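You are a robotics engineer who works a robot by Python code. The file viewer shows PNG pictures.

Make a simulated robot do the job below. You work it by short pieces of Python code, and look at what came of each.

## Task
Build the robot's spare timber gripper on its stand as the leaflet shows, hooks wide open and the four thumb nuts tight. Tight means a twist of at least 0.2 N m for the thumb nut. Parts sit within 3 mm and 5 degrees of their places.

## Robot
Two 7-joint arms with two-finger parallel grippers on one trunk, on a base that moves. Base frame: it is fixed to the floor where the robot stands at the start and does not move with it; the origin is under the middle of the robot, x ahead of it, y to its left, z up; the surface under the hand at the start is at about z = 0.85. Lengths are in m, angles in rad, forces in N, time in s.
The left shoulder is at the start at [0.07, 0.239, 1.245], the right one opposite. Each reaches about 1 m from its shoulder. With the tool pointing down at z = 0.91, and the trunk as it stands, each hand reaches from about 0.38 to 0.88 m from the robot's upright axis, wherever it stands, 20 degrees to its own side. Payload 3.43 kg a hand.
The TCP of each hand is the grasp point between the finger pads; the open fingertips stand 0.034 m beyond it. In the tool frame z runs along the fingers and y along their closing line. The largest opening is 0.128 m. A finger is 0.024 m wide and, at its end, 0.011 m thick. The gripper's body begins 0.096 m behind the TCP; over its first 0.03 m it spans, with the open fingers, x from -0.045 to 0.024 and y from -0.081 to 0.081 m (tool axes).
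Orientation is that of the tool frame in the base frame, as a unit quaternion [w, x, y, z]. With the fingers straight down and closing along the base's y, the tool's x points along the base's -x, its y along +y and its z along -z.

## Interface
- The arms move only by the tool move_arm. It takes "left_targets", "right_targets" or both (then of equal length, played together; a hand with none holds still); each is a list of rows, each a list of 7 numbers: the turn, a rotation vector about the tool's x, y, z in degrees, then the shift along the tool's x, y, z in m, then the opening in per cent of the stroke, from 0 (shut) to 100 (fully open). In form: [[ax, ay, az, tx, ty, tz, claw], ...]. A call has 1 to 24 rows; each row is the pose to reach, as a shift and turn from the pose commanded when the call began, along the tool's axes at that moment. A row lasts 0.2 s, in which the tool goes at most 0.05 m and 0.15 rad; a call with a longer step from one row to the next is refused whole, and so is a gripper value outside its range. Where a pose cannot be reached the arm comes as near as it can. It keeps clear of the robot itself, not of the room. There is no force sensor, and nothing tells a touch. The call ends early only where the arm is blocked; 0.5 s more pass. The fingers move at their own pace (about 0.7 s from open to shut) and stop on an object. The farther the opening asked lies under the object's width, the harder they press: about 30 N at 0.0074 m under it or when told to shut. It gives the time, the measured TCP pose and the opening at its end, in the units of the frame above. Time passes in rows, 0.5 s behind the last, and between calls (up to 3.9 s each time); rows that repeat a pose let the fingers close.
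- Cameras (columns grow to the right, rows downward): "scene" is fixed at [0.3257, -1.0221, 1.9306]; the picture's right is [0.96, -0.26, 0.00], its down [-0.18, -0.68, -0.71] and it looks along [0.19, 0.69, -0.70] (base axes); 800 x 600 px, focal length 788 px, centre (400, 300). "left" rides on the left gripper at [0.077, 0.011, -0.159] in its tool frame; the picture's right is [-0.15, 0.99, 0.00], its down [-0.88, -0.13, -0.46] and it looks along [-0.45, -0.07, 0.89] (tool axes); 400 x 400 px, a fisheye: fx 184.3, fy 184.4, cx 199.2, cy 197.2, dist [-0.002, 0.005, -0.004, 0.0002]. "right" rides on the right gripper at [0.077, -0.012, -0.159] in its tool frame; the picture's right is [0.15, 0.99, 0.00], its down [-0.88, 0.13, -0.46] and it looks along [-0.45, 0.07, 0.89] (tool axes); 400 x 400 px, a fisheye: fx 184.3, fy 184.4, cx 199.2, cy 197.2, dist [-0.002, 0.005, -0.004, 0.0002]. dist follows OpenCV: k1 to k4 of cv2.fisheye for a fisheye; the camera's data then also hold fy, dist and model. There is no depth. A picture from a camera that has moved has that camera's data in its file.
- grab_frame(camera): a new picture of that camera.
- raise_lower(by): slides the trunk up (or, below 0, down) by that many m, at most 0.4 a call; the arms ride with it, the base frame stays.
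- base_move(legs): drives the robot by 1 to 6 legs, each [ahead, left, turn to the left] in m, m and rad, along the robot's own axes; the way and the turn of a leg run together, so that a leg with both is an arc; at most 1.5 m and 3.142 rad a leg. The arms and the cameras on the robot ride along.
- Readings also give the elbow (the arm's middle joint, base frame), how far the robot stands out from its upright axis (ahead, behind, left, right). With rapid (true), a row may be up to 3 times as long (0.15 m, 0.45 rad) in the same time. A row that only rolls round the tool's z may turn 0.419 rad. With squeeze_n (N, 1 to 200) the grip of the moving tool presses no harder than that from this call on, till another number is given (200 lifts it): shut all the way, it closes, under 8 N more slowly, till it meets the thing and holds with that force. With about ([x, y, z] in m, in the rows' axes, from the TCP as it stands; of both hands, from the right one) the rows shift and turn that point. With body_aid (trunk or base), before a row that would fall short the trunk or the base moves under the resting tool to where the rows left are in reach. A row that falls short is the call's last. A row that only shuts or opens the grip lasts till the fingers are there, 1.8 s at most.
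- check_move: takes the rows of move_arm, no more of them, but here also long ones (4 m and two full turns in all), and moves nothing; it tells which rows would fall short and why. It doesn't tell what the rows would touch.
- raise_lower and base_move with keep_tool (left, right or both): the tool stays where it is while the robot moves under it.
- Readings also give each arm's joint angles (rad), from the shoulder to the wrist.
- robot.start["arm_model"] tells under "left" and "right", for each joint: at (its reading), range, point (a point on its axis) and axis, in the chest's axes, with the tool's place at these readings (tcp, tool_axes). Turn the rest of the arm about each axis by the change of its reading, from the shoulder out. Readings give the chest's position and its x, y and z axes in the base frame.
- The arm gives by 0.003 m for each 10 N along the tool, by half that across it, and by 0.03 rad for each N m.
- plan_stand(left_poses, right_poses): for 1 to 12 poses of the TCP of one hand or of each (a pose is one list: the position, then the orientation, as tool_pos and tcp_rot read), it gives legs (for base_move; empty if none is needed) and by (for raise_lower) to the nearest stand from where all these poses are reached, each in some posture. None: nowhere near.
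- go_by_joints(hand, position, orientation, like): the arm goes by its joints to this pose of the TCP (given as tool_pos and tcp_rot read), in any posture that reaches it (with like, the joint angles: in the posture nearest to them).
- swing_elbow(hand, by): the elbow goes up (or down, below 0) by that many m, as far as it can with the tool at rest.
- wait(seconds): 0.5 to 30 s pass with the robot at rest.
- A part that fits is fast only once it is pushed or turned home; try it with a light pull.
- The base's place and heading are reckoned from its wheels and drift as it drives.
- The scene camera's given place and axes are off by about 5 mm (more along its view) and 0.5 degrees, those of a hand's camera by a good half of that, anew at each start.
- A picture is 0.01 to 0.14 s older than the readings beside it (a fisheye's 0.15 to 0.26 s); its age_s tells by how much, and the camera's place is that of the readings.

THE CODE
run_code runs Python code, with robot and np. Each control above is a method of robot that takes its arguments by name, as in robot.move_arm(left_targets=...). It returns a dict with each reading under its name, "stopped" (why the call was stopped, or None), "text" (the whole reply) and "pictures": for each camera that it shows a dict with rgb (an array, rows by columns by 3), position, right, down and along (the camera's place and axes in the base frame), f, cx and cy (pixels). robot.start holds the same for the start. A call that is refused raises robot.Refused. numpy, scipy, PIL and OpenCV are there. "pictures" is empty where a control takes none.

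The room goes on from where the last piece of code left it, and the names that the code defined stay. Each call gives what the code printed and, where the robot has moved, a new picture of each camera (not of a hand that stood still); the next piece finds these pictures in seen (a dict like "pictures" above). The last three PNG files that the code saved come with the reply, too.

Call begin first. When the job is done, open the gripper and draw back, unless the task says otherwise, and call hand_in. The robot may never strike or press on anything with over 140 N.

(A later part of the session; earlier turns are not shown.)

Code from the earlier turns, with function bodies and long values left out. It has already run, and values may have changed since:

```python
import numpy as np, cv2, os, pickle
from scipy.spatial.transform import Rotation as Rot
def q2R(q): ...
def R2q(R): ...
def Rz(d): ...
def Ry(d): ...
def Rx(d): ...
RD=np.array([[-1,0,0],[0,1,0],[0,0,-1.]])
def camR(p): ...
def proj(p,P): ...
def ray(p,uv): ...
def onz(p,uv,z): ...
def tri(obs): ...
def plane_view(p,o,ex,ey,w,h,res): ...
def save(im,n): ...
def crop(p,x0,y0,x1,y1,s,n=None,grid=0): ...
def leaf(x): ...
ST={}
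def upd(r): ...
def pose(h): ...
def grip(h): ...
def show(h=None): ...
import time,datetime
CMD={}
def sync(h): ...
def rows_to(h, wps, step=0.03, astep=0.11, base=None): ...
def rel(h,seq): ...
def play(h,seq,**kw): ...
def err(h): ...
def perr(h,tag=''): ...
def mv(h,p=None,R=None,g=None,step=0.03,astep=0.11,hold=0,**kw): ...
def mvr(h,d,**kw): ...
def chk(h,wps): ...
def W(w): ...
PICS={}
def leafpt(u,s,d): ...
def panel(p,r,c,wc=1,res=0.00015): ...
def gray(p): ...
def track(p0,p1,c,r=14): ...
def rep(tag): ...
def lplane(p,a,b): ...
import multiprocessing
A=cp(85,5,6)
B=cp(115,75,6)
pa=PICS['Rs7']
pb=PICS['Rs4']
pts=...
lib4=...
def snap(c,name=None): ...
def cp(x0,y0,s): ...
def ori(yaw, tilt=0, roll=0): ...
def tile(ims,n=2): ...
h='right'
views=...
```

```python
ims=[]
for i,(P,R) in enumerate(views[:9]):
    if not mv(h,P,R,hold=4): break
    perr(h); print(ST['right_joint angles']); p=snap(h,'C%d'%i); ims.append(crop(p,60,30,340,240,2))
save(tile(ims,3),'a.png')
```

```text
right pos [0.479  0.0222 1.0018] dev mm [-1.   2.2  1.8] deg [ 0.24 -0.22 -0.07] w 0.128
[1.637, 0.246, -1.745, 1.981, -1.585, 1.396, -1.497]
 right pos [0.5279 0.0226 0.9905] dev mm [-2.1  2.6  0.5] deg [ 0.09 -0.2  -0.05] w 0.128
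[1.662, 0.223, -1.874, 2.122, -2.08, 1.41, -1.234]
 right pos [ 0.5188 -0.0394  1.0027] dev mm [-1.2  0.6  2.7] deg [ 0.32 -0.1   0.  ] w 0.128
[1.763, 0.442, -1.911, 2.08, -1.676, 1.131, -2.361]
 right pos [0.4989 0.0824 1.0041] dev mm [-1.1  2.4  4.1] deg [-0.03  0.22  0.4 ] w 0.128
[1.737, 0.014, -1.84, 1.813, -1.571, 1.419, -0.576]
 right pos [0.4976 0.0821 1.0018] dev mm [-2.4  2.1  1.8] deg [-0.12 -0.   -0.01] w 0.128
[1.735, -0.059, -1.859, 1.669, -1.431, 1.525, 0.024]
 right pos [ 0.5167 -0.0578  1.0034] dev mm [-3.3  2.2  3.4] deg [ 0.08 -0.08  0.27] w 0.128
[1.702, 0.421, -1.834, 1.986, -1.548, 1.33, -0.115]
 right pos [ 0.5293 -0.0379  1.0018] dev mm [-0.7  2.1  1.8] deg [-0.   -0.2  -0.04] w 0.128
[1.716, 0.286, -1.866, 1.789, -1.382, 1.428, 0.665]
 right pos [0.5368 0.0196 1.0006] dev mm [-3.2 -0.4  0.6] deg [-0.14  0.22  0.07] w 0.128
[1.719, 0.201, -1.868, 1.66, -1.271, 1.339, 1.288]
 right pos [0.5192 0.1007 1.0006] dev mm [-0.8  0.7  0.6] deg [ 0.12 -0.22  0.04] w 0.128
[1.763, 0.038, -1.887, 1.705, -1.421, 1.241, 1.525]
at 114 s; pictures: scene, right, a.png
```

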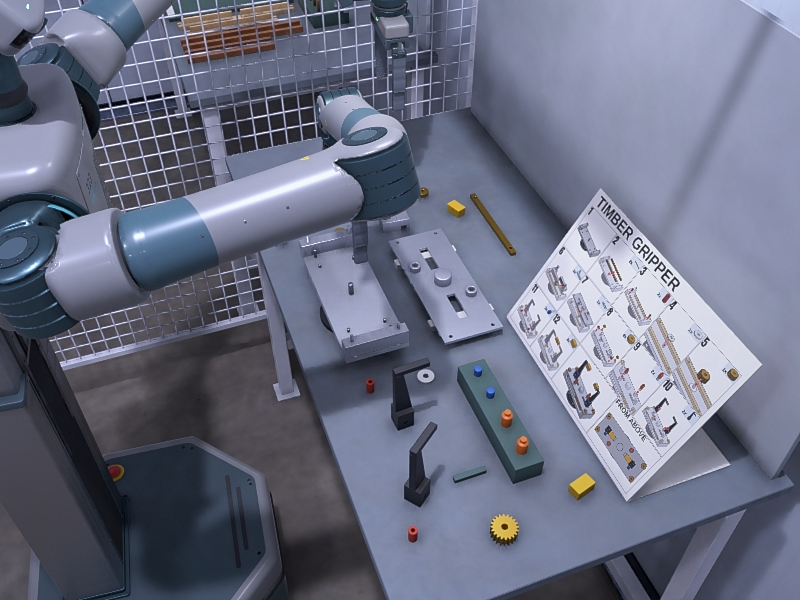

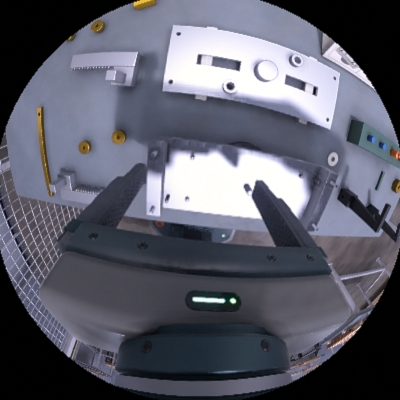

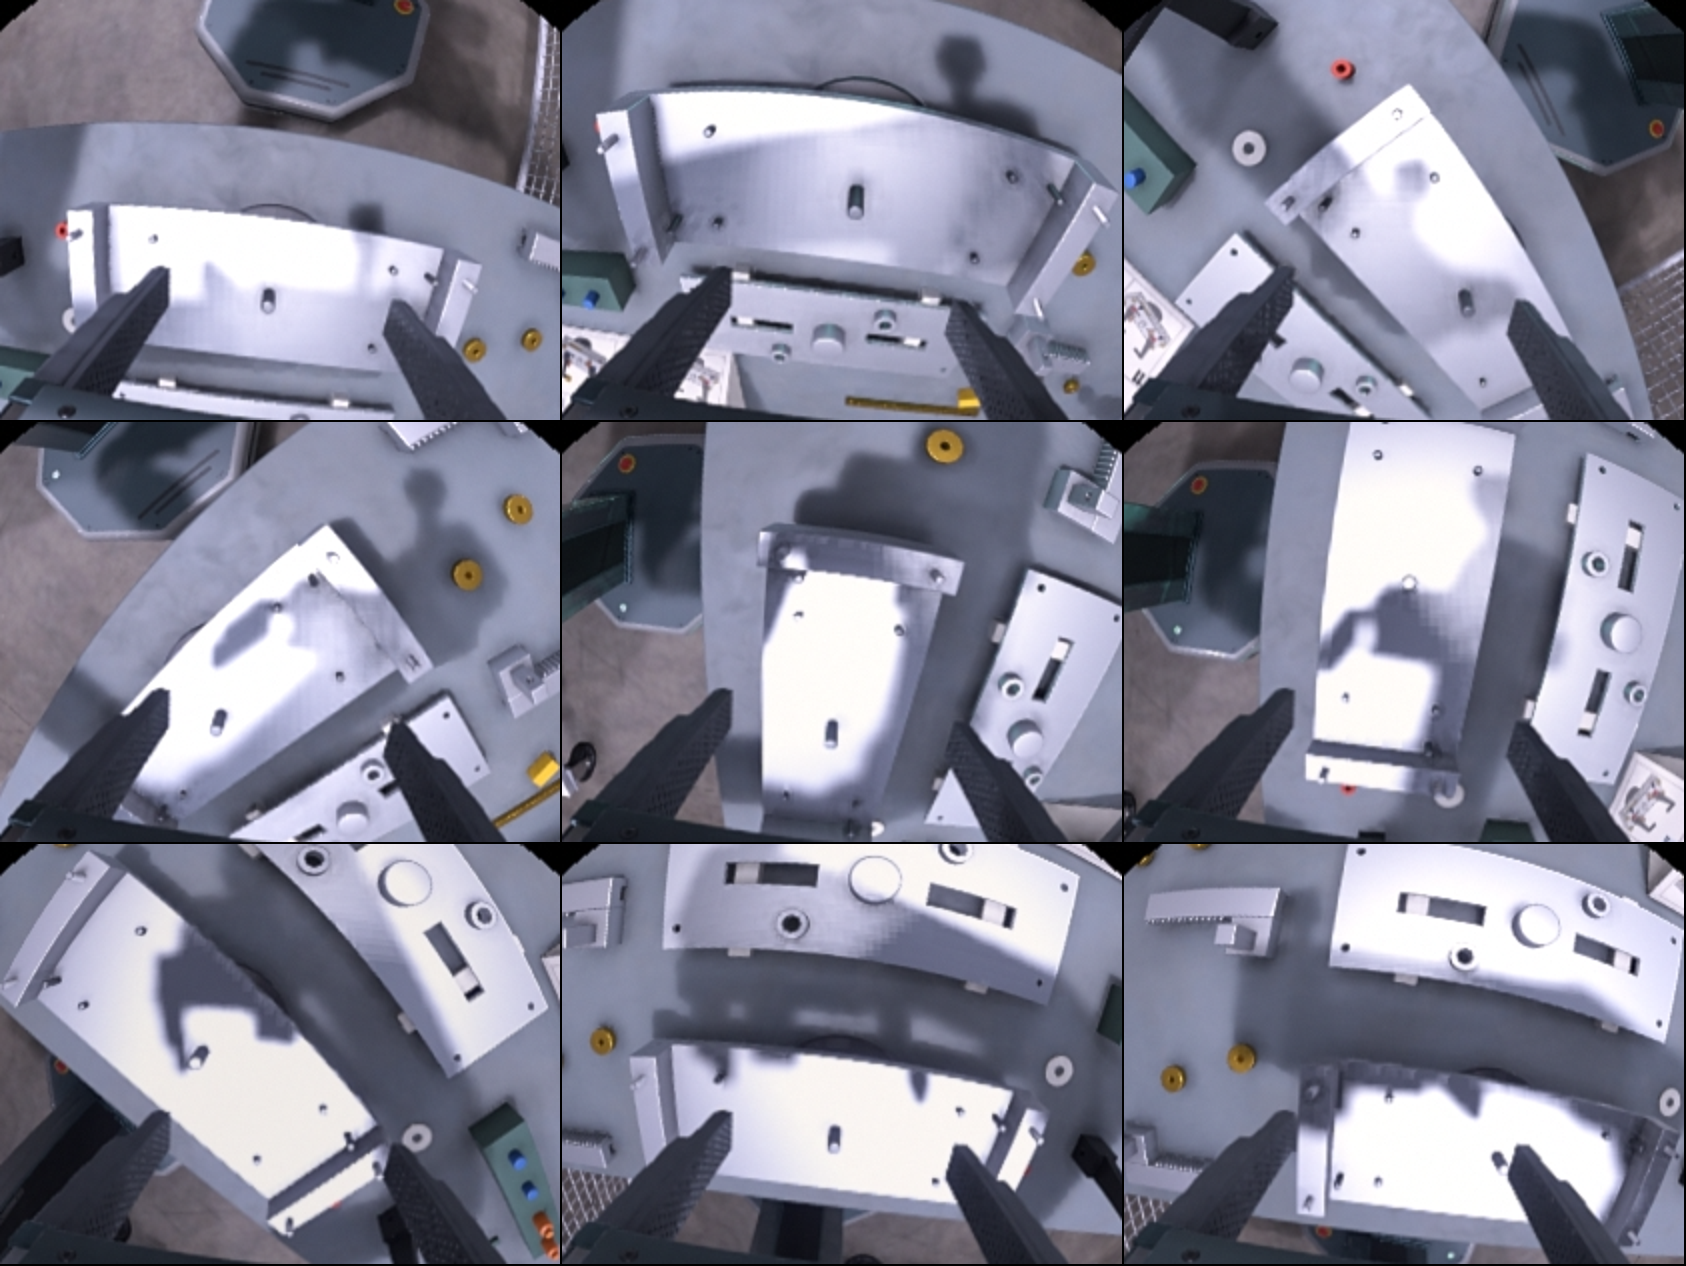

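```python
lib5=r'''
from scipy.spatial import cKDTree
from scipy.ndimage import map_coordinates
I3=np.eye(3)
def rv2R(v): return cv2.Rodrigues(np.asarray(v,float).reshape(3))[0]
def fRz(d):
    a=np.radians(d); c,s=np.cos(a),np.sin(a); return np.array([[c,-s,0],[s,c,0],[0,0,1.]])
def T_(x=0,y=0,z=0,yaw=0,rx=0,ry=0):
    R=fRz(yaw)
    if rx or ry: R=R@rv2R(np.radians([rx,ry,0]))
    return (np.array([x,y,z],float),R)
def TT(A,B): return (A[0]+A[1]@B[0],A[1]@B[1])
def Ti(A): return (-A[1].T@A[0],A[1].T)
def TP(A,p): return A[0]+np.asarray(p,float)@A[1].T
# all model lengths in mm ; world = base frame in mm
def box(T,x0,x1,y0,y1,z0,z1,solid=True,edges='all',w=1):
    V=np.array([[x0,y0,z0],[x1,y0,z0],[x1,y1,z0],[x0,y1,z0],[x0,y0,z1],[x1,y0,z1],[x1,y1,z1],[x0,y1,z1]],float)
    return dict(t='hex',V=TP(T,V),solid=solid,edges=edges,w=w)
def hexa(T,V,solid=True,edges='all',w=1): return dict(t='hex',V=TP(T,V),solid=solid,edges=edges,w=w)
def cyl(T,x,y,z0,z1,r,solid=True,edges='tbs',w=1): return dict(t='cyl',c=TP(T,[x,y,z0]),R=T[1],h=z1-z0,r=r,solid=solid,edges=edges,w=w)
def circ(T,x,y,z,r,w=1): return dict(t='cyl',c=TP(T,[x,y,z]),R=T[1],h=0,r=r,solid=False,edges='t',w=w)
def rect(T,x0,x1,y0,y1,z,w=1): return box(T,x0,x1,y0,y1,z-1,z,False,'top',w)
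def seg(T,a,b,w=1): return dict(t='seg',V=TP(T,[a,b]),solid=False,w=w)
HE=[(4,5),(5,6),(6,7),(7,4),(0,4),(1,5),(2,6),(3,7),(0,1),(1,2),(2,3),(3,0)]
HF=[(0,3,2),(4,5,6),(0,1,5),(1,2,6),(2,3,7),(3,0,4)]
def hexplanes(V):
    f=np.array(HF); n=np.cross(V[f[:,1]]-V[f[:,0]],V[f[:,2]]-V[f[:,0]]); n/=np.linalg.norm(n,axis=1)[:,None]+1e-12
    d=(n*V[f[:,0]]).sum(1); s=np.sign(d-n@V.mean(0)); return n*s[:,None],d*s
def hit(pr,o,D):
    # entry and exit parameter of rays o+t*D
    if pr['t']=='hex':
        n,d=hexplanes(pr['V']); den=D@n.T; num=d-n@o; den=np.where(abs(den)<1e-12,1e-12,den); t=num/den
        return np.where(den<0,t,-1e9).max(1),np.where(den>0,t,1e9).min(1)
    ol=pr['R'].T@(o-pr['c']); Dl=D@pr['R']; a=Dl[:,0]**2+Dl[:,1]**2+1e-12; b=Dl[:,:2]@ol[:2]; c=ol[:2]@ol[:2]-pr['r']**2
    di=b*b-a*c; s=np.sqrt(np.maximum(di,0)); t0=np.where(di>0,(-b-s)/a,1e9); t1=np.where(di>0,(-b+s)/a,-1e9)
    dz=np.where(abs(Dl[:,2])<1e-12,1e-12,Dl[:,2]); za=-ol[2]/dz; zb=(pr['h']-ol[2])/dz
    return np.maximum(t0,np.minimum(za,zb)),np.minimum(t1,np.maximum(za,zb))
def layout(prs,sp=2.5):
    L=[]
    for pr in prs:
        if pr['t']=='hex':
            e=pr['edges']; idx=range(12) if e=='all' else range(4) if e=='top' else range(8) if e=='nb' else [] if not e else e
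            A=[];B=[];F=[];E=[]
            for k in idx:
                a,b=HE[k]; l=np.linalg.norm(pr['V'][a]-pr['V'][b]); n=int(np.clip(l/sp,2,60)); m=min(0.25,1.5/max(l,1e-6))
                f=np.linspace(m,1-m,n); A+=[a]*n; B+=[b]*n; F+=list(f); E+=[k]*n
            L.append((np.array(A,int),np.array(B,int),np.array(F)[:,None],np.array(E,int)))
        elif pr['t']=='seg':
            l=np.linalg.norm(pr['V'][0]-pr['V'][1]); n=int(np.clip(l/sp,2,60)); L.append((np.zeros(n,int),np.ones(n,int),np.linspace(.05,.95,n)[:,None],np.zeros(n,int)))
        else:
            n=int(np.clip(2*np.pi*pr['r']/sp*1.5,10,48)); a=np.arange(n)*2*np.pi/n; m=int(np.clip(abs(pr['h'])/sp*1.5,2,20))
            L.append((np.c_[np.cos(a),np.sin(a),0*a],np.c_[-np.sin(a),np.cos(a),0*a],np.linspace(.15,.85,m)[:,None]))
    return L
def samples(prs,L,o,full=False):
    P=[];Tn=[];ID=[];Wt=[];OK=[]
    for i,(pr,l) in enumerate(zip(prs,L)):
        if pr['t']!='cyl':
            if len(l[0])==0: continue
            a=pr['V'][l[0]]; d=pr['V'][l[1]]-a; P.append(a+d*l[2])
            if full:
                Tn.append(d/(np.linalg.norm(d,axis=1)[:,None]+1e-9)); ID.append(i*16+l[3]); Wt.append(np.full(len(a),pr['w'])); OK.append(np.ones(len(a),bool))
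        else:
            R=pr['R']; z=R[:,2]; ring=pr['c']+pr['r']*l[0]@R.T
            for k,e in enumerate(pr['edges']):
                if e=='s':
                    v=o-pr['c']; v=v-z*(v@z); dd=np.linalg.norm(v)+1e-9; v=v/dd; u=np.array([z[1]*v[2]-z[2]*v[1],z[2]*v[0]-z[0]*v[2],z[0]*v[1]-z[1]*v[0]]); ca=min(pr['r']/dd,1); sa=np.sqrt(1-ca*ca)
                    for sg in(1,-1):
                        P.append(pr['c']+pr['r']*(ca*v+sg*sa*u)+l[2]*pr['h']*z)
                        if full: n=len(l[2]); Tn.append(np.tile(z,(n,1))); ID.append(np.full(n,i*16+5+sg)); Wt.append(np.full(n,pr['w'])); OK.append(np.full(n,ca<1))
                else:
                    P.append(ring+(pr['h']*z if e=='t' else 0))
                    if full: n=len(ring); Tn.append(l[1]@R.T); ID.append(np.full(n,i*16+k)); Wt.append(np.full(n,pr['w'])); OK.append(np.ones(n,bool))
    P=np.vstack(P)
    if not full: return P
    return P,np.vstack(Tn),np.concatenate(ID),np.concatenate(Wt).astype(float),np.concatenate(OK)
def visible(prs,P,o,eps=0.5):
    D=P-o; n=np.linalg.norm(D,axis=1); D=D/n[:,None]; v=np.ones(len(P),bool)
    for pr in prs:
        if pr['solid']:
            t0,t1=hit(pr,o,D); v&=~((np.minimum(t1,n)-np.maximum(t0,0))>eps)
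    return v
def cproj(p,C,P):
    X=(P-C[0])@C[1]
    if p.get('model')=='fisheye':
        r=np.hypot(X[:,0],X[:,1]); th=np.arctan2(r,X[:,2]); k=p['dist']; t2=th*th
        s=th*(1+t2*(k[0]+t2*(k[1]+t2*(k[2]+t2*k[3]))))/np.maximum(r,1e-12)
        return np.c_[p['cx']+p['f']*X[:,0]*s,p['cy']+p['fy']*X[:,1]*s]
    return np.c_[p['cx']+p['f']*X[:,0]/X[:,2],p['cy']+p['f']*X[:,1]/X[:,2]]
def gripocc(T,w,m=1.5):
    o=[]
    for s in(1,-1):
        a=w/2-m; V=[[-12-m,s*a,-100],[12+m,s*a,-100],[12+m,s*(a+34+2*m),-100],[-12-m,s*(a+34+2*m),-100],[-12-m,s*a,34+m],[12+m,s*a,34+m],[12+m,s*(a+11+2*m),34+m],[-12-m,s*(a+11+2*m),34+m]]
        o.append(hexa(T,V,True,None))
    o.append(box(T,-45,26+m,-85,85,-150,-94+m,True,None))
    return o
NOM={}
def dT(v): return (np.array(v[:3],float),rv2R(np.radians(v[3:])))
def tool0(p):
    # tool pose (mm) from the two readings
    if 'tool0' not in p:
        N=NOM[p['cam']]; R=camR(p)@N[1].T; t=0.5*(p['tool'][0]*1000+np.array(p['position'])*1000-R@N[0]); p['tool0']=(t,R)
    return p['tool0']
HX={'left':np.zeros(6),'right':np.zeros(6),'scene':np.zeros(6)}
def toolT(p,d=None):
    d=p.get('d',np.zeros(6)) if d is None else d; t,R=tool0(p); return (t+d[:3],rv2R(np.radians(d[3:]))@R)
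def camT(p,d=None,hx=None):
    hx=HX[p['cam']] if hx is None else hx
    if p['cam']=='scene': return TT((np.array(p['position'])*1000,camR(p)),dT(hx))
    return TT(TT(toolT(p,d),NOM[p['cam']]),dT(hx))
def cray(p,uv):
    C=camT(p); return C[0],C[1]@(camR(p).T@ray(p,uv))
def conz(p,uv,z):
    o,d=cray(p,uv); return o+d*(z-o[2])/d[2]
def ctri(obs):
    A=np.zeros((3,3)); b=np.zeros(3)
    for p,uv in obs:
        o,d=cray(p,uv); M=I3-np.outer(d,d); A+=M; b+=M@o
    X=np.linalg.solve(A,b)
    return X,[np.round(cproj(p,camT(p),X[None])[0]-np.array(uv),1).tolist() for p,uv in obs]
def pj(p,P): return cproj(p,camT(p),np.atleast_2d(np.array(P,float)))
def occl(p):
    o=list(p.get('occ',[]))
    if p['cam']!='scene': o+=gripocc(toolT(p),p['w']*1000)
    return o
def inimg(p,uv):
    H,Wd=p['rgb'].shape[:2]; ok=(uv[:,0]>4)&(uv[:,0]<Wd-5)&(uv[:,1]>4)&(uv[:,1]<H-5)
    if p['cam']!='scene': ok&=np.hypot(uv[:,0]-199.5,uv[:,1]-199.5)<196
    return ok
def findedges(p,uv,n,rad):
    if 'f32' not in p: p['f32']=cv2.GaussianBlur(p['rgb'].astype(np.float32),(0,0),0.5)
    st=0.25; s=np.arange(-rad-1,rad+1+1e-6,st); t=np.c_[-n[:,1],n[:,0]]; pr=0
    for a in(-0.8,0,0.8):
        q=(uv[:,None,:]+s[None,:,None]*n[:,None,:]+a*t[:,None,:]).astype(np.float32)
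        pr=pr+cv2.remap(p['f32'],q[...,0],q[...,1],cv2.INTER_CUBIC)/3
    g=(pr[:,4:]-pr[:,:-4]); s=s[2:-2]; G=np.linalg.norm(g,axis=2)/1.732
    pk=(G[:,1:-1]>=G[:,:-2])&(G[:,1:-1]>G[:,2:]); sc=np.where(pk,np.sqrt(G[:,1:-1])*np.exp(-0.5*(s[1:-1]/(0.7*rad))**2),0)
    j=sc.argmax(1)+1; i=np.arange(len(uv)); a,b,c=G[i,j-1],G[i,j],G[i,j+1]
    off=s[j]+st*np.clip(0.5*(a-c)/np.minimum(a-2*b+c,-1e-6),-1,1)
    return off,np.where(sc.max(1)>0,b,0),g[i,j].mean(1)
BIAS={'left':0.,'right':0.,'scene':0.}
def fit(model,P,free,views,rads=(4,3,2,1.5,1.5),freecam=True,freehx=(),freebias=False,sig=(0.8,0.12),verbose=True,minc=5,pts=(),sp=2.5):
    # model(P,p,Ttool)->prims ; free: {name:prior sigma}; pts: (view, func(P,p,T)->xyz, uv, sigma)
    names=list(free); x0=np.array([P[k] for k in names],float); nv=len(views); nm=len(names)
    hands=list(freehx); cams=sorted(set(p['cam'] for p in views)) if freebias else []
    N=nm+6*nv+6*len(hands)+len(cams)
    for it,rad in enumerate(rads):
        H=np.zeros((N,N)); g=np.zeros(N); stats=[]
        for vi,p in enumerate(views):
            sc=p['cam']=='scene'; d=p.setdefault('d',np.zeros(6)); hx=HX[p['cam']]
            tl=None if sc else toolT(p); C=camT(p); prs=model(P,p,tl); L=layout(prs,sp)
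            X,Tn,ID,Wt,ok=samples(prs,L,C[0],True); uv=cproj(p,C,X)
            ok&=inimg(p,uv)&(((X-C[0])@C[1][:,2])>5); ok[ok]=visible(prs+occl(p),X[ok],C[0])
            tt=cproj(p,C,X+0.1*Tn)-uv; tl_=np.linalg.norm(tt,axis=1); tt/=tl_[:,None]+1e-12; n=np.c_[-tt[:,1],tt[:,0]]
            idx=np.where(ok)[0]
            if len(idx)>3:
                amb=np.zeros(len(idx),bool)
                prs_=cKDTree(uv[idx]).query_pairs(3.0,output_type='ndarray')
                if len(prs_):
                    a,b=idx[prs_[:,0]],idx[prs_[:,1]]; dn=abs(((uv[a]-uv[b])*n[a]).sum(1))
                    m=(ID[a]!=ID[b])&(abs((tt[a]*tt[b]).sum(1))>0.8)&(dn<(2.5 if p['cam']=='left' else 1.8))&(dn>0.3); amb[prs_[m].ravel()]=True
                Wt[idx[amb]]*=0.15
            Wt*=np.minimum(tl_*10*sp/1.5,1)
            idx=idx[Wt[idx]>0]
            if len(idx):
                off,con,sg=findedges(p,uv[idx],n[idx],rad); k=con>minc; idx=idx[k]; off=off[k]; con=con[k]; sg=sg[k]
            else: off=con=sg=np.zeros(0)
            bs=np.tanh(sg/25); r=off+BIAS[p['cam']]*bs; nn=n[idx]
            w=Wt[idx]*np.minimum(con/20,1)/(1+(r/(0.3*rad))**2)**2/0.6**2
            mp=[q for q in pts if q[0] is p]
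            def F(P_,d_,hx_,same=False):
                tl2=None if sc else toolT(p,d_); C2=camT(p,d_,hx_)
                X2=X if same else samples(model(P_,p,tl2),L,C2[0])
                o=(cproj(p,C2,X2[idx])*nn).sum(1)
                if mp: o=np.r_[o,cproj(p,C2,np.array([q[1](P_,p,tl2) for q in mp])).ravel()]
                return o
            f0=F(P,d,hx,True); cols=[]; J=[]
            if mp:
                r=np.r_[r,np.array([q[2] for q in mp]).ravel()-f0[len(idx):]]; w=np.r_[w,np.repeat([1/q[3]**2 for q in mp],2)]; bs=np.r_[bs,np.zeros(2*len(mp))]
            for j,k in enumerate(names):
                P2=dict(P); P2[k]+=0.01; cols.append(j); J.append((F(P2,d,hx)-f0)/0.01)
            if not sc and (freecam is True or (freecam and any(p is q for q in freecam))):
                for j in range(6):
                    e=np.zeros(6); e[j]=0.01; cols.append(nm+6*vi+j); J.append((F(P,d+e,hx)-f0)/0.01)
            if p['cam'] in hands:
                for j in range(6):
                    e=np.zeros(6); e[j]=0.01; cols.append(nm+6*nv+6*hands.index(p['cam'])+j); J.append((F(P,d,hx+e,True)-f0)/0.01)
            if freebias: cols.append(nm+6*nv+6*len(hands)+cams.index(p['cam'])); J.append(-bs)
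            if cols:
                J=np.array(J).T; H[np.ix_(cols,cols)]+=J.T@(J*w[:,None]); g[cols]+=J.T@(w*r)
            stats.append((len(idx),round(float(np.median(abs(r))),2) if len(r) else -1)); p['dbg']=(uv[idx]+off[:,None]*nn,w[:len(idx)])
        for j,k in enumerate(names): H[j,j]+=1/free[k]**2; g[j]+=(x0[j]-P[k])/free[k]**2
        for vi,p in enumerate(views):
            s=np.repeat(p.get('sig',sig),3); j=nm+6*vi+np.arange(6); H[j,j]+=1/s**2
            if freecam is True or (freecam and any(p is q for q in freecam)): g[j]+=-p['d']/s**2
        for hi,hh in enumerate(hands):
            s=np.repeat([8,0.7] if hh=='scene' else [4,0.4],3); j=nm+6*nv+6*hi+np.arange(6); H[j,j]+=1/s**2; g[j]+=-HX[hh]/s**2
        for ci,c in enumerate(cams): j=nm+6*nv+6*len(hands)+ci; H[j,j]+=1
        Cv=np.linalg.inv(H); dx=Cv@g
        for j,k in enumerate(names): P[k]+=dx[j]
        for vi,p in enumerate(views): p['d']=p['d']+dx[nm+6*vi:nm+6*vi+6]
        for hi,hh in enumerate(hands): HX[hh]=HX[hh]+dx[nm+6*nv+6*hi:nm+6*nv+6*hi+6]
        for ci,c in enumerate(cams): BIAS[c]+=dx[nm+6*nv+6*len(hands)+ci]
    sd=np.sqrt(np.diag(Cv))
    if verbose:
        print(' '.join('%s=%.2f(%.2f)'%(k,P[k],sd[j]) for j,k in enumerate(names)),'|',stats)
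        for hi,hh in enumerate(hands): print('HX',hh,np.round(HX[hh],2),np.round(sd[nm+6*nv+6*hi:nm+6*nv+6*hi+6],2))
        if freebias: print(BIAS)
    return P
def overlay(p,prs,ctr=None,half=(60,45),s=6,marks=(),occ=True,gain=None,raw=False):
    C=camT(p)
    if ctr is None: ctr=(200,150)
    elif len(ctr)==3: ctr=pj(p,ctr)[0]
    H,Wd=p['rgb'].shape[:2]
    x0=int(np.clip(ctr[0]-half[0],0,Wd-2*half[0])); y0=int(np.clip(ctr[1]-half[1],0,H-2*half[1]))
    im=p['rgb'] if gain is None else (255*(p['rgb']/255.)**gain).astype(np.uint8)
    a=crop(im,x0,y0,x0+2*half[0],y0+2*half[1],s); a0=a.copy()
    if prs:
        L=layout(prs,1.0); X,Tn,ID,Wt,ok=samples(prs,L,C[0],True); uv=cproj(p,C,X); ok&=inimg(p,uv); ok[ok]=visible(prs+(occl(p) if occ else []),X[ok],C[0])
        for (u,v),i in zip(uv[ok],ID[ok]):
            cv2.circle(a,(int(((u-x0+.5)*s-.5)*16),int(((v-y0+.5)*s-.5)*16)),14,prs[i//16].get('col',(0,255,0)),-1,cv2.LINE_AA,4)
    for m in marks:
        u,v=pj(p,m)[0]; cv2.drawMarker(a,(int((u-x0+.5)*s),int((v-y0+.5)*s)),(255,0,255),cv2.MARKER_CROSS,9,1)
    cv2.putText(a,'%s %d,%d x%d'%(p.get('name'),x0,y0,s),(3,12),0,0.4,(255,255,0),1)
    p['cp']=cp(x0,y0,s)
    return np.hstack([a0,a]) if raw else a
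def col(prs,c):
    for q in prs: q['col']=c
    return prs
def ortho(p,c,half,res=0.25,yaw=0):
    # view from above of plane z=c[2]; picture up = +x(yaw), picture left = +y
    n=int(2*half[0]/res),int(2*half[1]/res); ys=half[0]-(np.arange(n[0])+.5)*res; xs=half[1]-(np.arange(n[1])+.5)*res
    G=np.stack([xs[:,None]+0*ys[None,:],ys[None,:]+0*xs[:,None],np.zeros((n[1],n[0]))],-1)@fRz(yaw).T+np.array(c)
    uv=cproj(p,camT(p),G.reshape(-1,3)).reshape(n[1],n[0],2).astype(np.float32)
    return cv2.remap(p['rgb'],uv[...,0],uv[...,1],cv2.INTER_CUBIC)
'''
open('lib5.py','w').write(lib5); exec(lib5)
for hh in ('left','right'):
    ps=[p for p in PICS.values() if p['cam']==hh]
    t=np.array([p['tool'][1].T@(p['position']-p['tool'][0]) for p in ps])*1000
    Rs=Rot.from_matrix([p['tool'][1].T@camR(p) for p in ps]); Rm=Rs.mean()
    print(hh,len(ps),t.mean(0),t.std(0),np.degrees((Rs*Rm.inv()).as_rotvec()).std(0)); print(Rm.as_matrix().T)
    NOM[hh]=(t.mean(0) if hh=='right' else None,Rm.as_matrix())
NOM['left']=(np.array([77,11,-159.]),NOM['left'][1]); NOM['right']=(np.array([77,-11.6,-159.]),NOM['right'][1])
for k,p in PICS.items(): p['name']=k
mod=r'''
M=dict(bx=502.,by=20.,bz=896.,byaw=5.5,brx=0.,bry=0.,bw=58.,bl=152.,bin=130.,bh=27.,bt=10.,px=34.,py=91.,pr=2.5,ph=6.,ar=5.,ah=26.,ux=34.,uy=119.,ur=2.5,uh=16.,sx=43.,sy=141.,sr=2.5,sh=16.,
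 cx=677.,cy=37.,cz=865.,cyaw=5.5,cw=58.,cl=152.,ct=5.,chr=3.2,cs0=37.,cs1=101.,csw=8.,kr=16.,kh=20.,ox=39.,oy=50.,orr=10.,oh=10.,oir=5.,
 wx=592.8,wy=-169.8,wr=13.,wi=5.,wh=3.,tz=847.,n0x=526.,n0y=249.,nr=12.,nh=10.,ni=2.5,n1x=510.,n1y=325.)
def TB(P=None):
    P=P or M; return T_(P['bx'],P['by'],P['bz'],P['byaw'],P['brx'],P['bry'])
def m_base(P,pins=True):
    T=TB(P); o=[box(T,-P['bw'],P['bw'],-P['bl'],P['bl'],-P['bt'],0,edges=[1,3,9,11,8,10,4,5,6,7])]
    o[0]=box(T,-P['bw'],P['bw'],-P['bl'],P['bl'],-P['bt'],0,edges=[8,9,10,11])
    for s in(1,-1):
        o+=[seg(T,[s*P['bw'],-P['bin'],0],[s*P['bw'],P['bin'],0]),seg(T,[-P['bw'],s*P['bin'],0],[P['bw'],s*P['bin'],0])]
        o.append(box(T,-P['bw'],P['bw'],s*P['bin'],s*P['bl'],0,P['bh'],edges='nb'))
        if pins:
            o.append(cyl(T,-s*P['ux'],s*P['uy'],0,P['uh'],P['ur']))
            for t in(1,-1):
                o.append(cyl(T,t*P['px'],s*P['py'],0,P['ph'],P['pr'])); o.append(cyl(T,t*P['sx'],s*P['sy'],P['bh'],P['bh']+P['sh'],P['sr']))
    if pins: o.append(cyl(T,0,0,0,P['ah'],P['ar']))
    return o
def m_cover(P,T):
    o=[box(T,-P['cw'],P['cw'],-P['cl'],P['cl'],-P['ct'],0),cyl(T,0,0,0,P['kh'],P['kr'])]
    for s in(1,-1):
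        o+=[rect(T,-P['csw'],P['csw'],s*P['cs0'],s*P['cs1'],0,w=0.5),cyl(T,-s*P['ox'],s*P['oy'],0,P['oh'],P['orr']),circ(T,-s*P['ox'],s*P['oy'],P['oh'],P['oir'])]
        for t in(1,-1): o.append(circ(T,t*P['sx'],s*P['sy'],0,P['chr']))
    return o
def m_washer(P,T): return [cyl(T,0,0,0,P['wh'],P['wr'],edges='t'),circ(T,0,0,P['wh'],P['wi'])]
def m_nut(P,T): return [cyl(T,0,0,0,P['nh'],P['nr']),circ(T,0,0,P['nh'],P['ni'])]
'''
open('mod.py','w').write(mod); exec(mod)
def mA(P,p,tl): return m_base(P)+m_cover(P,T_(P['cx'],P['cy'],P['cz'],P['cyaw']))+m_washer(P,T_(P['wx'],P['wy'],P['tz']))+m_nut(P,T_(P['n0x'],P['n0y'],P['tz']))+m_nut(P,T_(P['n1x'],P['n1y'],P['tz']))
save(tile([overlay(PICS[k],mA(M,0,0),(200,115),(150,110),3) for k in('Rs7','C1','C7','C4')]),'a.png')
```

```text
left 9 [  77.2705   11.7705 -158.7671] [0.4118 0.8216 0.7147] [0.0859 0.0388 0.0582]
[[-0.1472  0.9891  0.0011]
 [-0.8814 -0.1306 -0.4539]
 [-0.4488 -0.0678  0.891 ]]
right 31 [  77.2499  -11.2094 -158.452 ] [0.9776 0.9661 0.8728] [0.0702 0.0796 0.0768]
[[ 0.1461  0.9893  0.    ]
 [-0.8805  0.1301 -0.4559]
 [-0.451   0.0666  0.89  ]]
at 114 s; pictures: a.png
```

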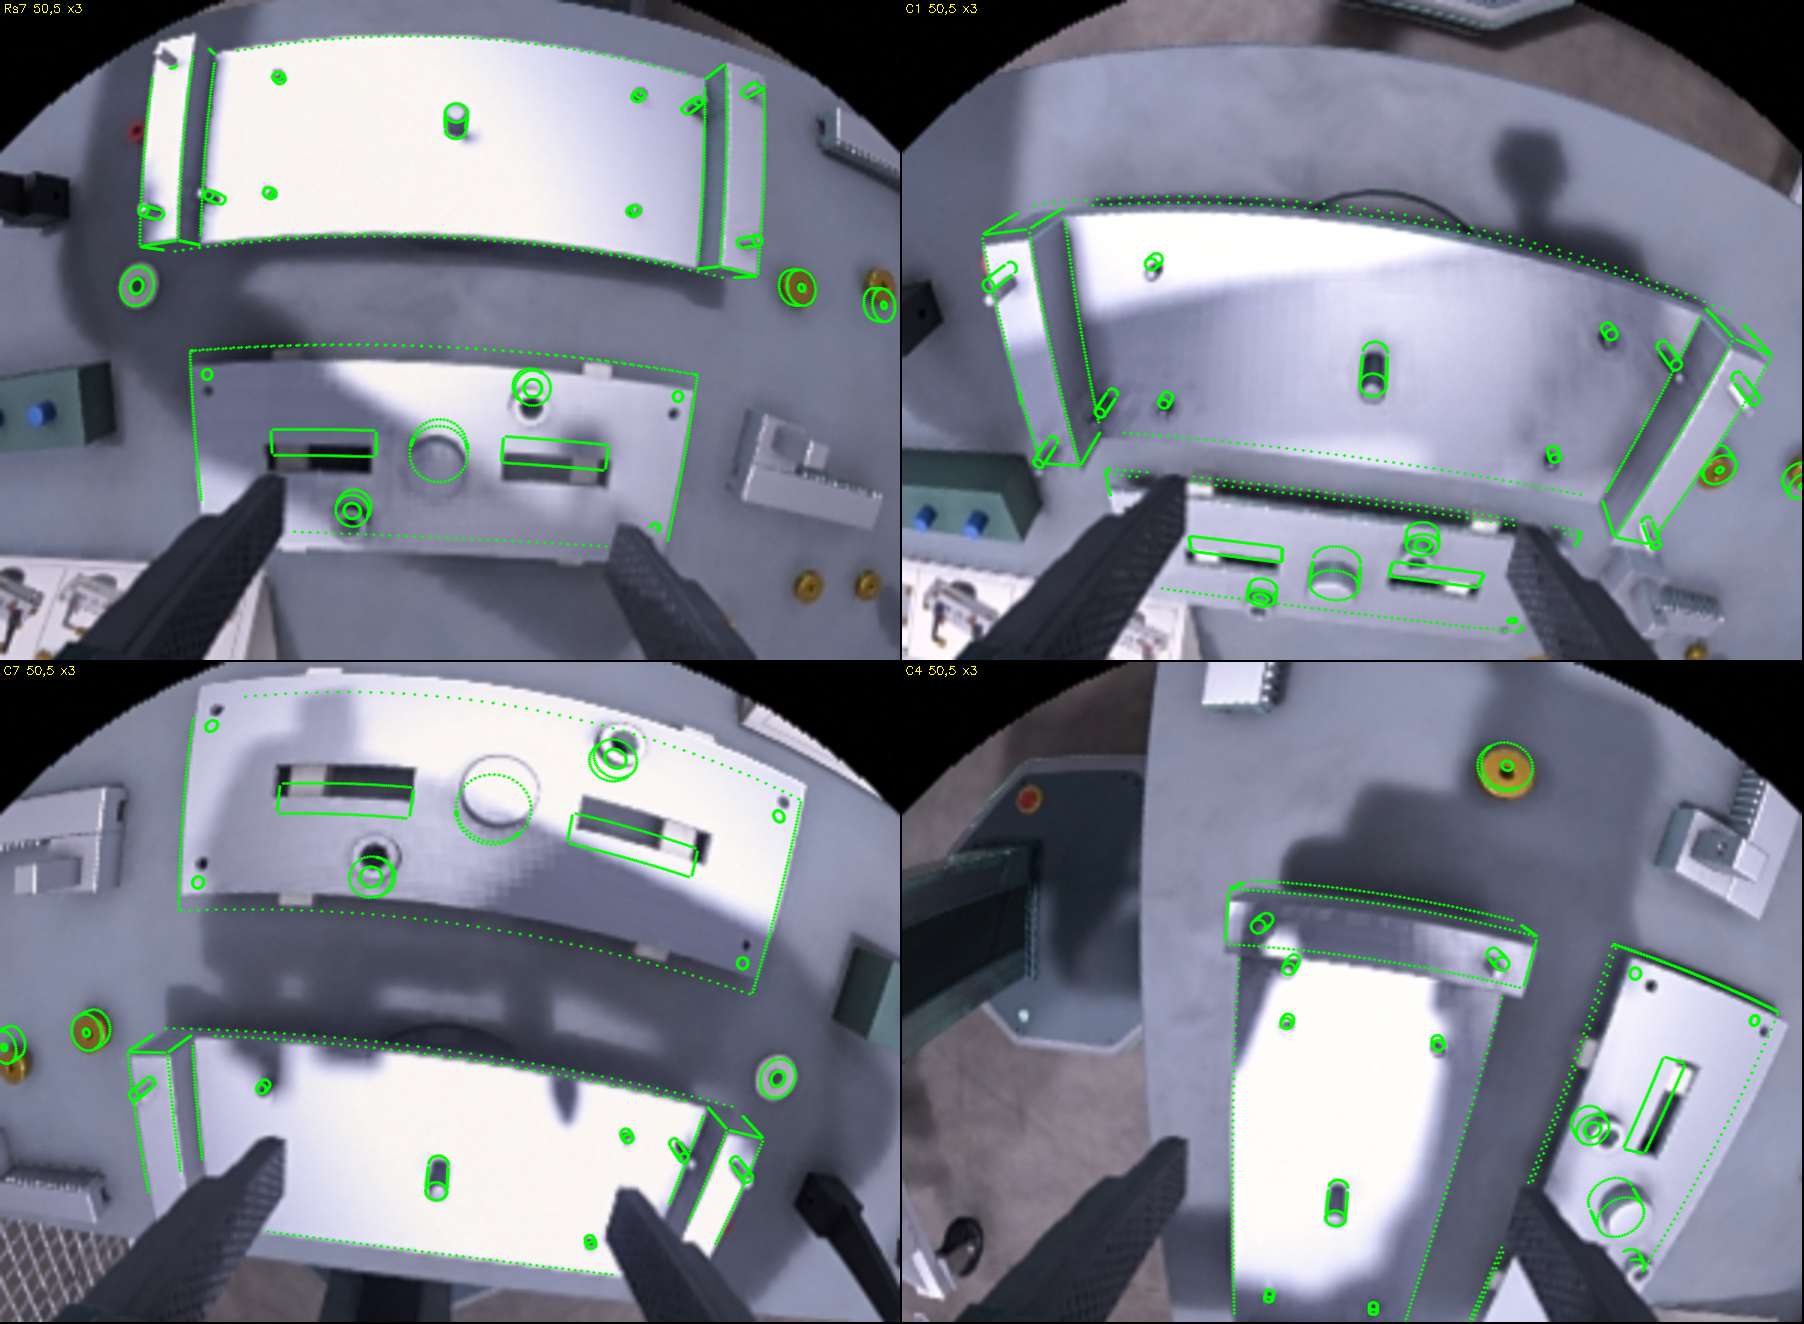

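```python
Mi=np.diag([1,-1,1.])
NOM['right']=(np.array([77.2,-11.4,-158.6]),NOM['right'][1]); NOM['left']=(np.array([77.2,11.4,-158.6]),Mi@NOM['right'][1]@np.diag([-1,1,1.]))
for p in PICS.values(): p.pop('tool0',None)
X,e=ctri([(PICS['Rs7'],cp(50,5,3)(882,281)),(PICS['C3'],cp(60,30,2)(519,508-422))]); print(X,e)
M.update(cx=686.5,cy=37,n1x=X[0],n1y=X[1],uh=20,sh=19,cw=57,bw=57,cs0=36,cs1=100)
V=[PICS[k] for k in ['Rs2','Rs3','Rs4','Rs5','Rs6','Rs7']+['C%d'%i for i in range(9)]]
t0=time.time()
fr={k:5 for k in 'bx by bz byaw cx cy cz cyaw wx wy tz n0x n0y n1x n1y'.split()}
fit(mA,M,fr,V,rads=(4,3,3),freehx=['right'],sp=4); print(time.time()-t0)
save(tile([overlay(PICS[k],mA(M,0,0),(200,115),(150,110),3) for k in('Rs7','C1','C7','C4')]),'a.png')
```

```text
[495.7268 313.8751 863.5077] [[0.3, 0.2], [-0.4, -0.0]]
bx=501.63(0.25) by=19.70(0.26) bz=895.58(1.36) byaw=5.39(0.10) cx=686.84(0.26) cy=36.74(0.36) cz=864.88(1.37) cyaw=5.33(0.11) wx=592.65(0.44) wy=-170.09(0.32) tz=845.83(1.38) n0x=526.29(0.51) n0y=248.95(0.35) n1x=495.14(0.63) n1y=316.33(0.44) | [(972, 0.43), (991, 0.41), (1016, 0.43), (1025, 0.45), (991, 0.59), (1236, 0.4), (642, 0.38), (1126, 0.84), (698, 0.51), (808, 0.71), (922, 0.7), (1056, 0.52), (1125, 0.54), (1068, 0.58), (1247, 0.42)]
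HX right [-1.14 -1.28 -0.25 -0.09  0.14  0.11] [0.32 0.8  1.15 0.04 0.07 0.09]
2.692638635635376
at 114 s; pictures: a.png
```

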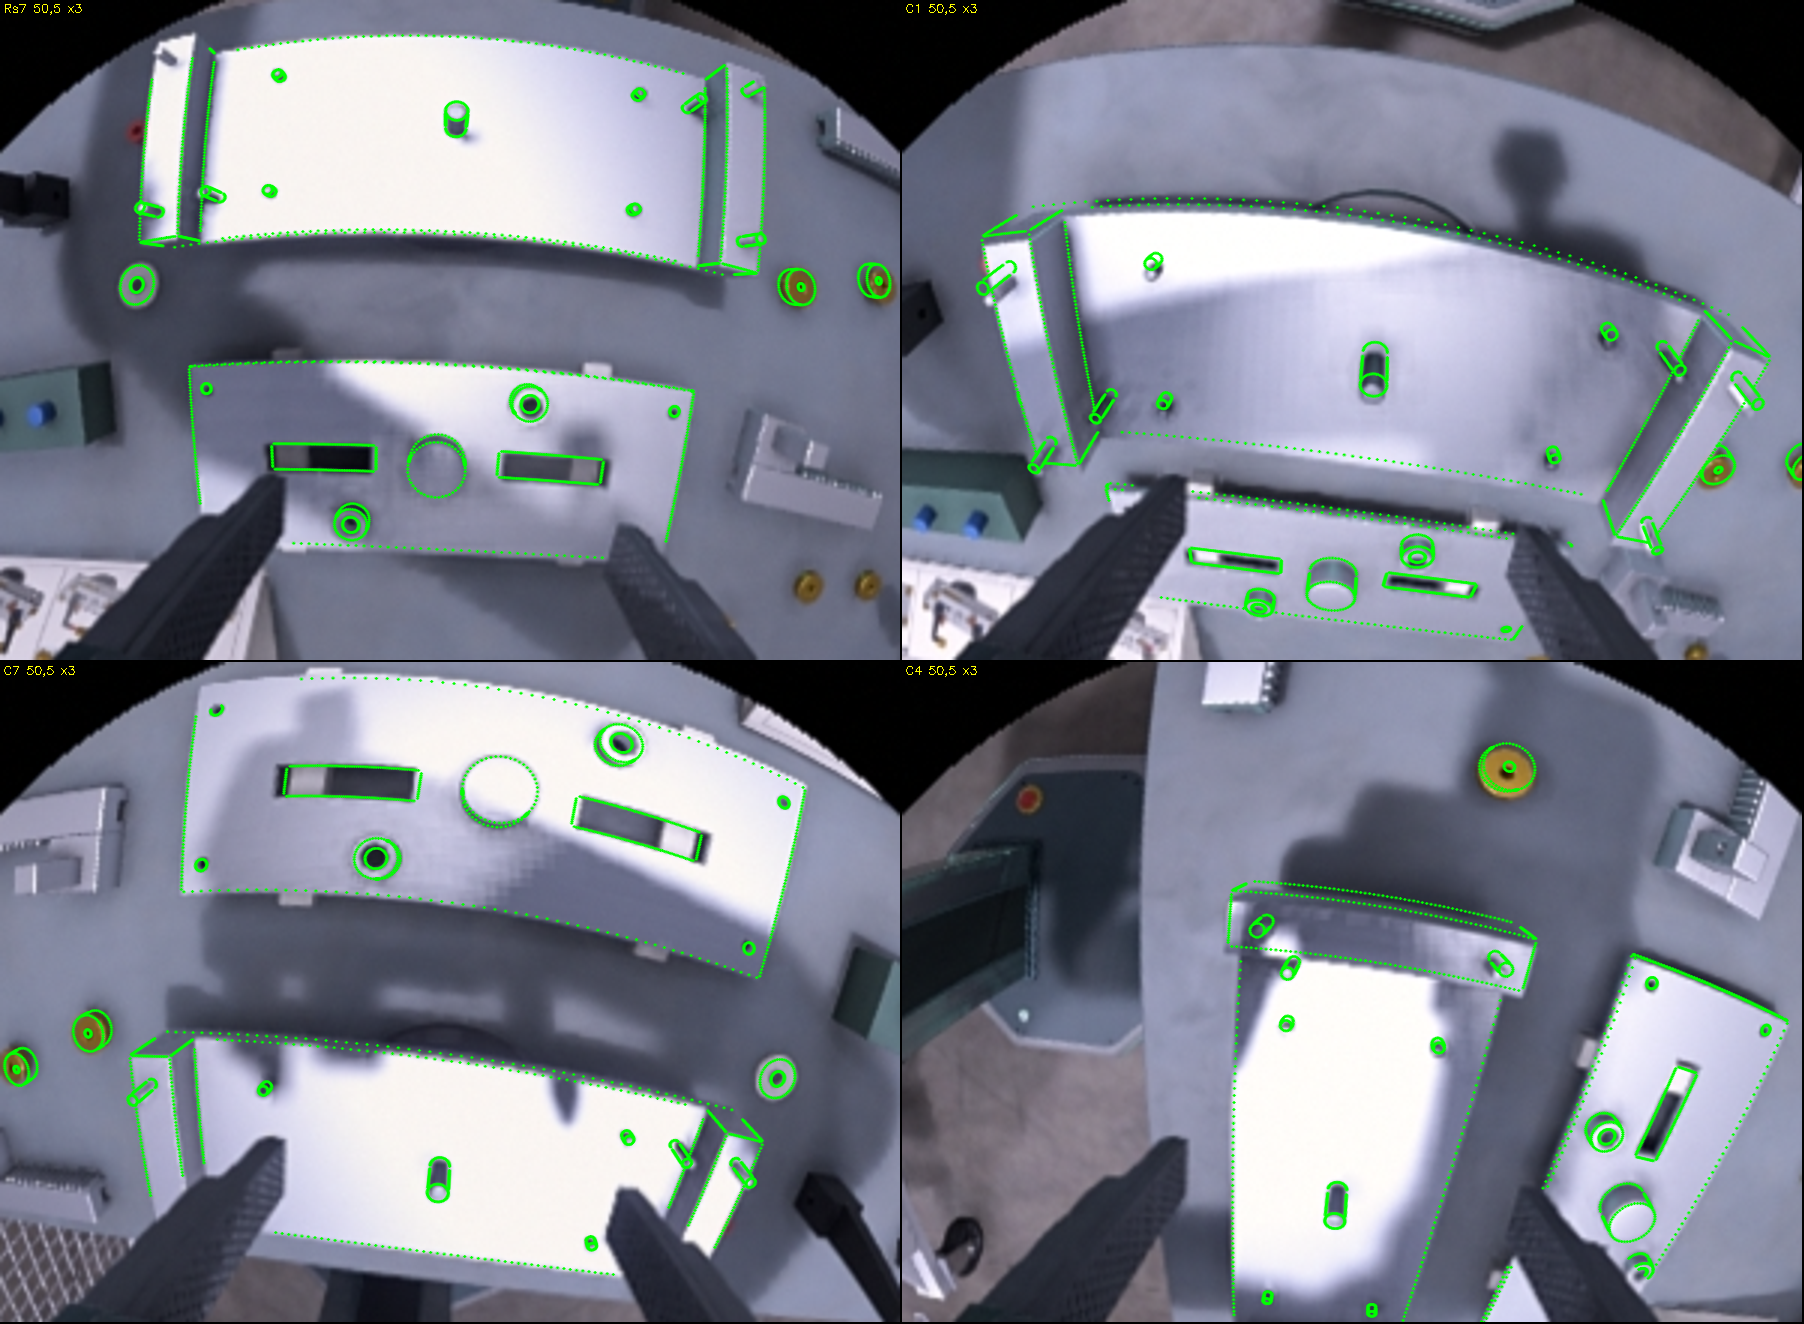

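```python
for p in V: p['d']=np.zeros(6)
M['bt']=6
fr={k:3 for k in M if k not in('brx','bry','wh','bt','ct')}
t0=time.time()
fit(mA,M,fr,V,rads=(3,3,2,2,1.5,1.5),freehx=['right'],freebias=True,sp=4); print(time.time()-t0)
for p in V: 
    tl=toolT(p); s=''
    if 'cmd' in p: s=(np.round(tl[0]-p['cmd'][0]*1000,1),np.round(np.degrees(Rot.from_matrix(tl[1]@p['cmd'][1].T).as_rotvec()),2))
    print(p['name'],np.round(p['d'],2),s)
save(tile([overlay(PICS[k],mA(M,0,0),(200,115),(150,110),3) for k in('Rs7','C1','C7','C4')]),'a.png')
```

```text
bx=502.38(0.25) by=19.33(0.25) bz=898.30(1.16) byaw=5.39(0.10) bw=57.63(0.11) bl=150.05(0.29) bin=128.29(0.24) bh=26.50(0.14) px=33.91(0.11) py=90.14(0.20) pr=2.87(0.08) ph=3.83(0.40) ar=4.50(0.08) ah=25.57(0.32) ux=33.86(0.13) uy=120.36(0.26) ur=2.35(0.08) uh=18.28(0.32) sx=42.11(0.10) sy=139.21(0.27) sr=2.03(0.06) sh=17.07(0.21) cx=686.59(0.37) cy=36.43(0.35) cz=867.31(1.17) cyaw=5.37(0.10) cw=58.35(0.13) cl=150.57(0.30) chr=2.83(0.09) cs0=38.46(0.21) cs1=98.42(0.45) csw=8.48(0.10) kr=15.72(0.08) kh=17.51(0.20) ox=38.03(0.11) oy=50.04(0.13) orr=10.34(0.08) oh=10.95(0.20) oir=5.66(0.10) wx=592.59(0.43) wy=-168.62(0.44) wr=15.11(0.09) wi=4.58(0.15) tz=846.60(1.17) n0x=526.90(0.50) n0y=246.92(0.56) nr=12.42(0.12) nh=10.65(0.37) ni=2.28(0.17) n1x=496.05(0.65) n1y=317.76(0.74) | [(968, 0.24), (997, 0.24), (1001, 0.21), (1025, 0.22), (968, 0.27), (1216, 0.21), (688, 0.29), (1129, 0.35), (699, 0.2), (804, 0.23), (927, 0.24), (1053, 0.19), (1118, 0.2), (1058, 0.21), (1239, 0.21)]
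HX right [-0.13 -1.47 -0.6  -0.25 -0.    0.06] [0.33 0.71 1.14 0.04 0.06 0.09]
{'left': 0.0, 'right': np.float64(-0.092135041497552), 'scene': 0.0}
10.524390935897827
Rs2 [ 0.14 -0.02  0.66  0.02 -0.   -0.01] 
Rs3 [-0.61 -0.35  0.18  0.02 -0.03 -0.08] 
Rs4 [ 0.32  0.26  0.56 -0.01 -0.07 -0.05] 
Rs5 [ 0.3  -0.17 -0.42 -0.04 -0.08  0.02] 
Rs6 [-0.42  1.02  0.35 -0.03  0.02  0.07] 
Rs7 [ 0.29 -0.55 -0.7  -0.01 -0.    0.08] 
C0 [ 0.73  0.31 -0.32  0.03 -0.05  0.02] (array([-0.1,  2.1,  1.5]), array([ 0.2 , -0.3 , -0.06]))
C1 [-0.51 -0.59 -0.58  0.05  0.22 -0.02] (array([-2.5,  1.2, -0.5]), array([ 0.03,  0.07, -0.04]))
C2 [ 0.39 -0.37 -0.3   0.08  0.09  0.05] (array([-0.8,  0.4,  2.2]), array([0.29, 0.01, 0.07]))
C3 [-0.42  0.4  -0.47  0.03  0.05  0.05] (array([-0.9,  2.4,  3.4]), array([-0.07,  0.18,  0.35]))
C4 [ 0.44  0.08  0.27 -0.06 -0.02  0.02] (array([-1.2,  2.4,  1.5]), array([-0.21, -0.13,  0.16]))
C5 [ 0.2   0.1  -0.16  0.06  0.08  0.08] (array([-2.3,  2.1,  3.3]), array([0.01, 0.1 , 0.26]))
C6 [-0.26  0.36 -0.04  0.06  0.09 -0.1 ] (array([-0.8,  2.3,  2.1]), array([ 0.04, -0.12, -0.15]))
C7 [-0.04  0.24  0.09 -0.02 -0.04 -0.09] (array([-1.9,  0.5,  1. ]), array([-0.1 ,  0.27,  0.07]))
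C8 [-0.68 -0.72  0.46 -0.04  0.09 -0.01] (array([-0.8, -0.9,  1.2]), array([ 0.08, -0.19,  0.04]))
at 114 s; pictures: a.png
```

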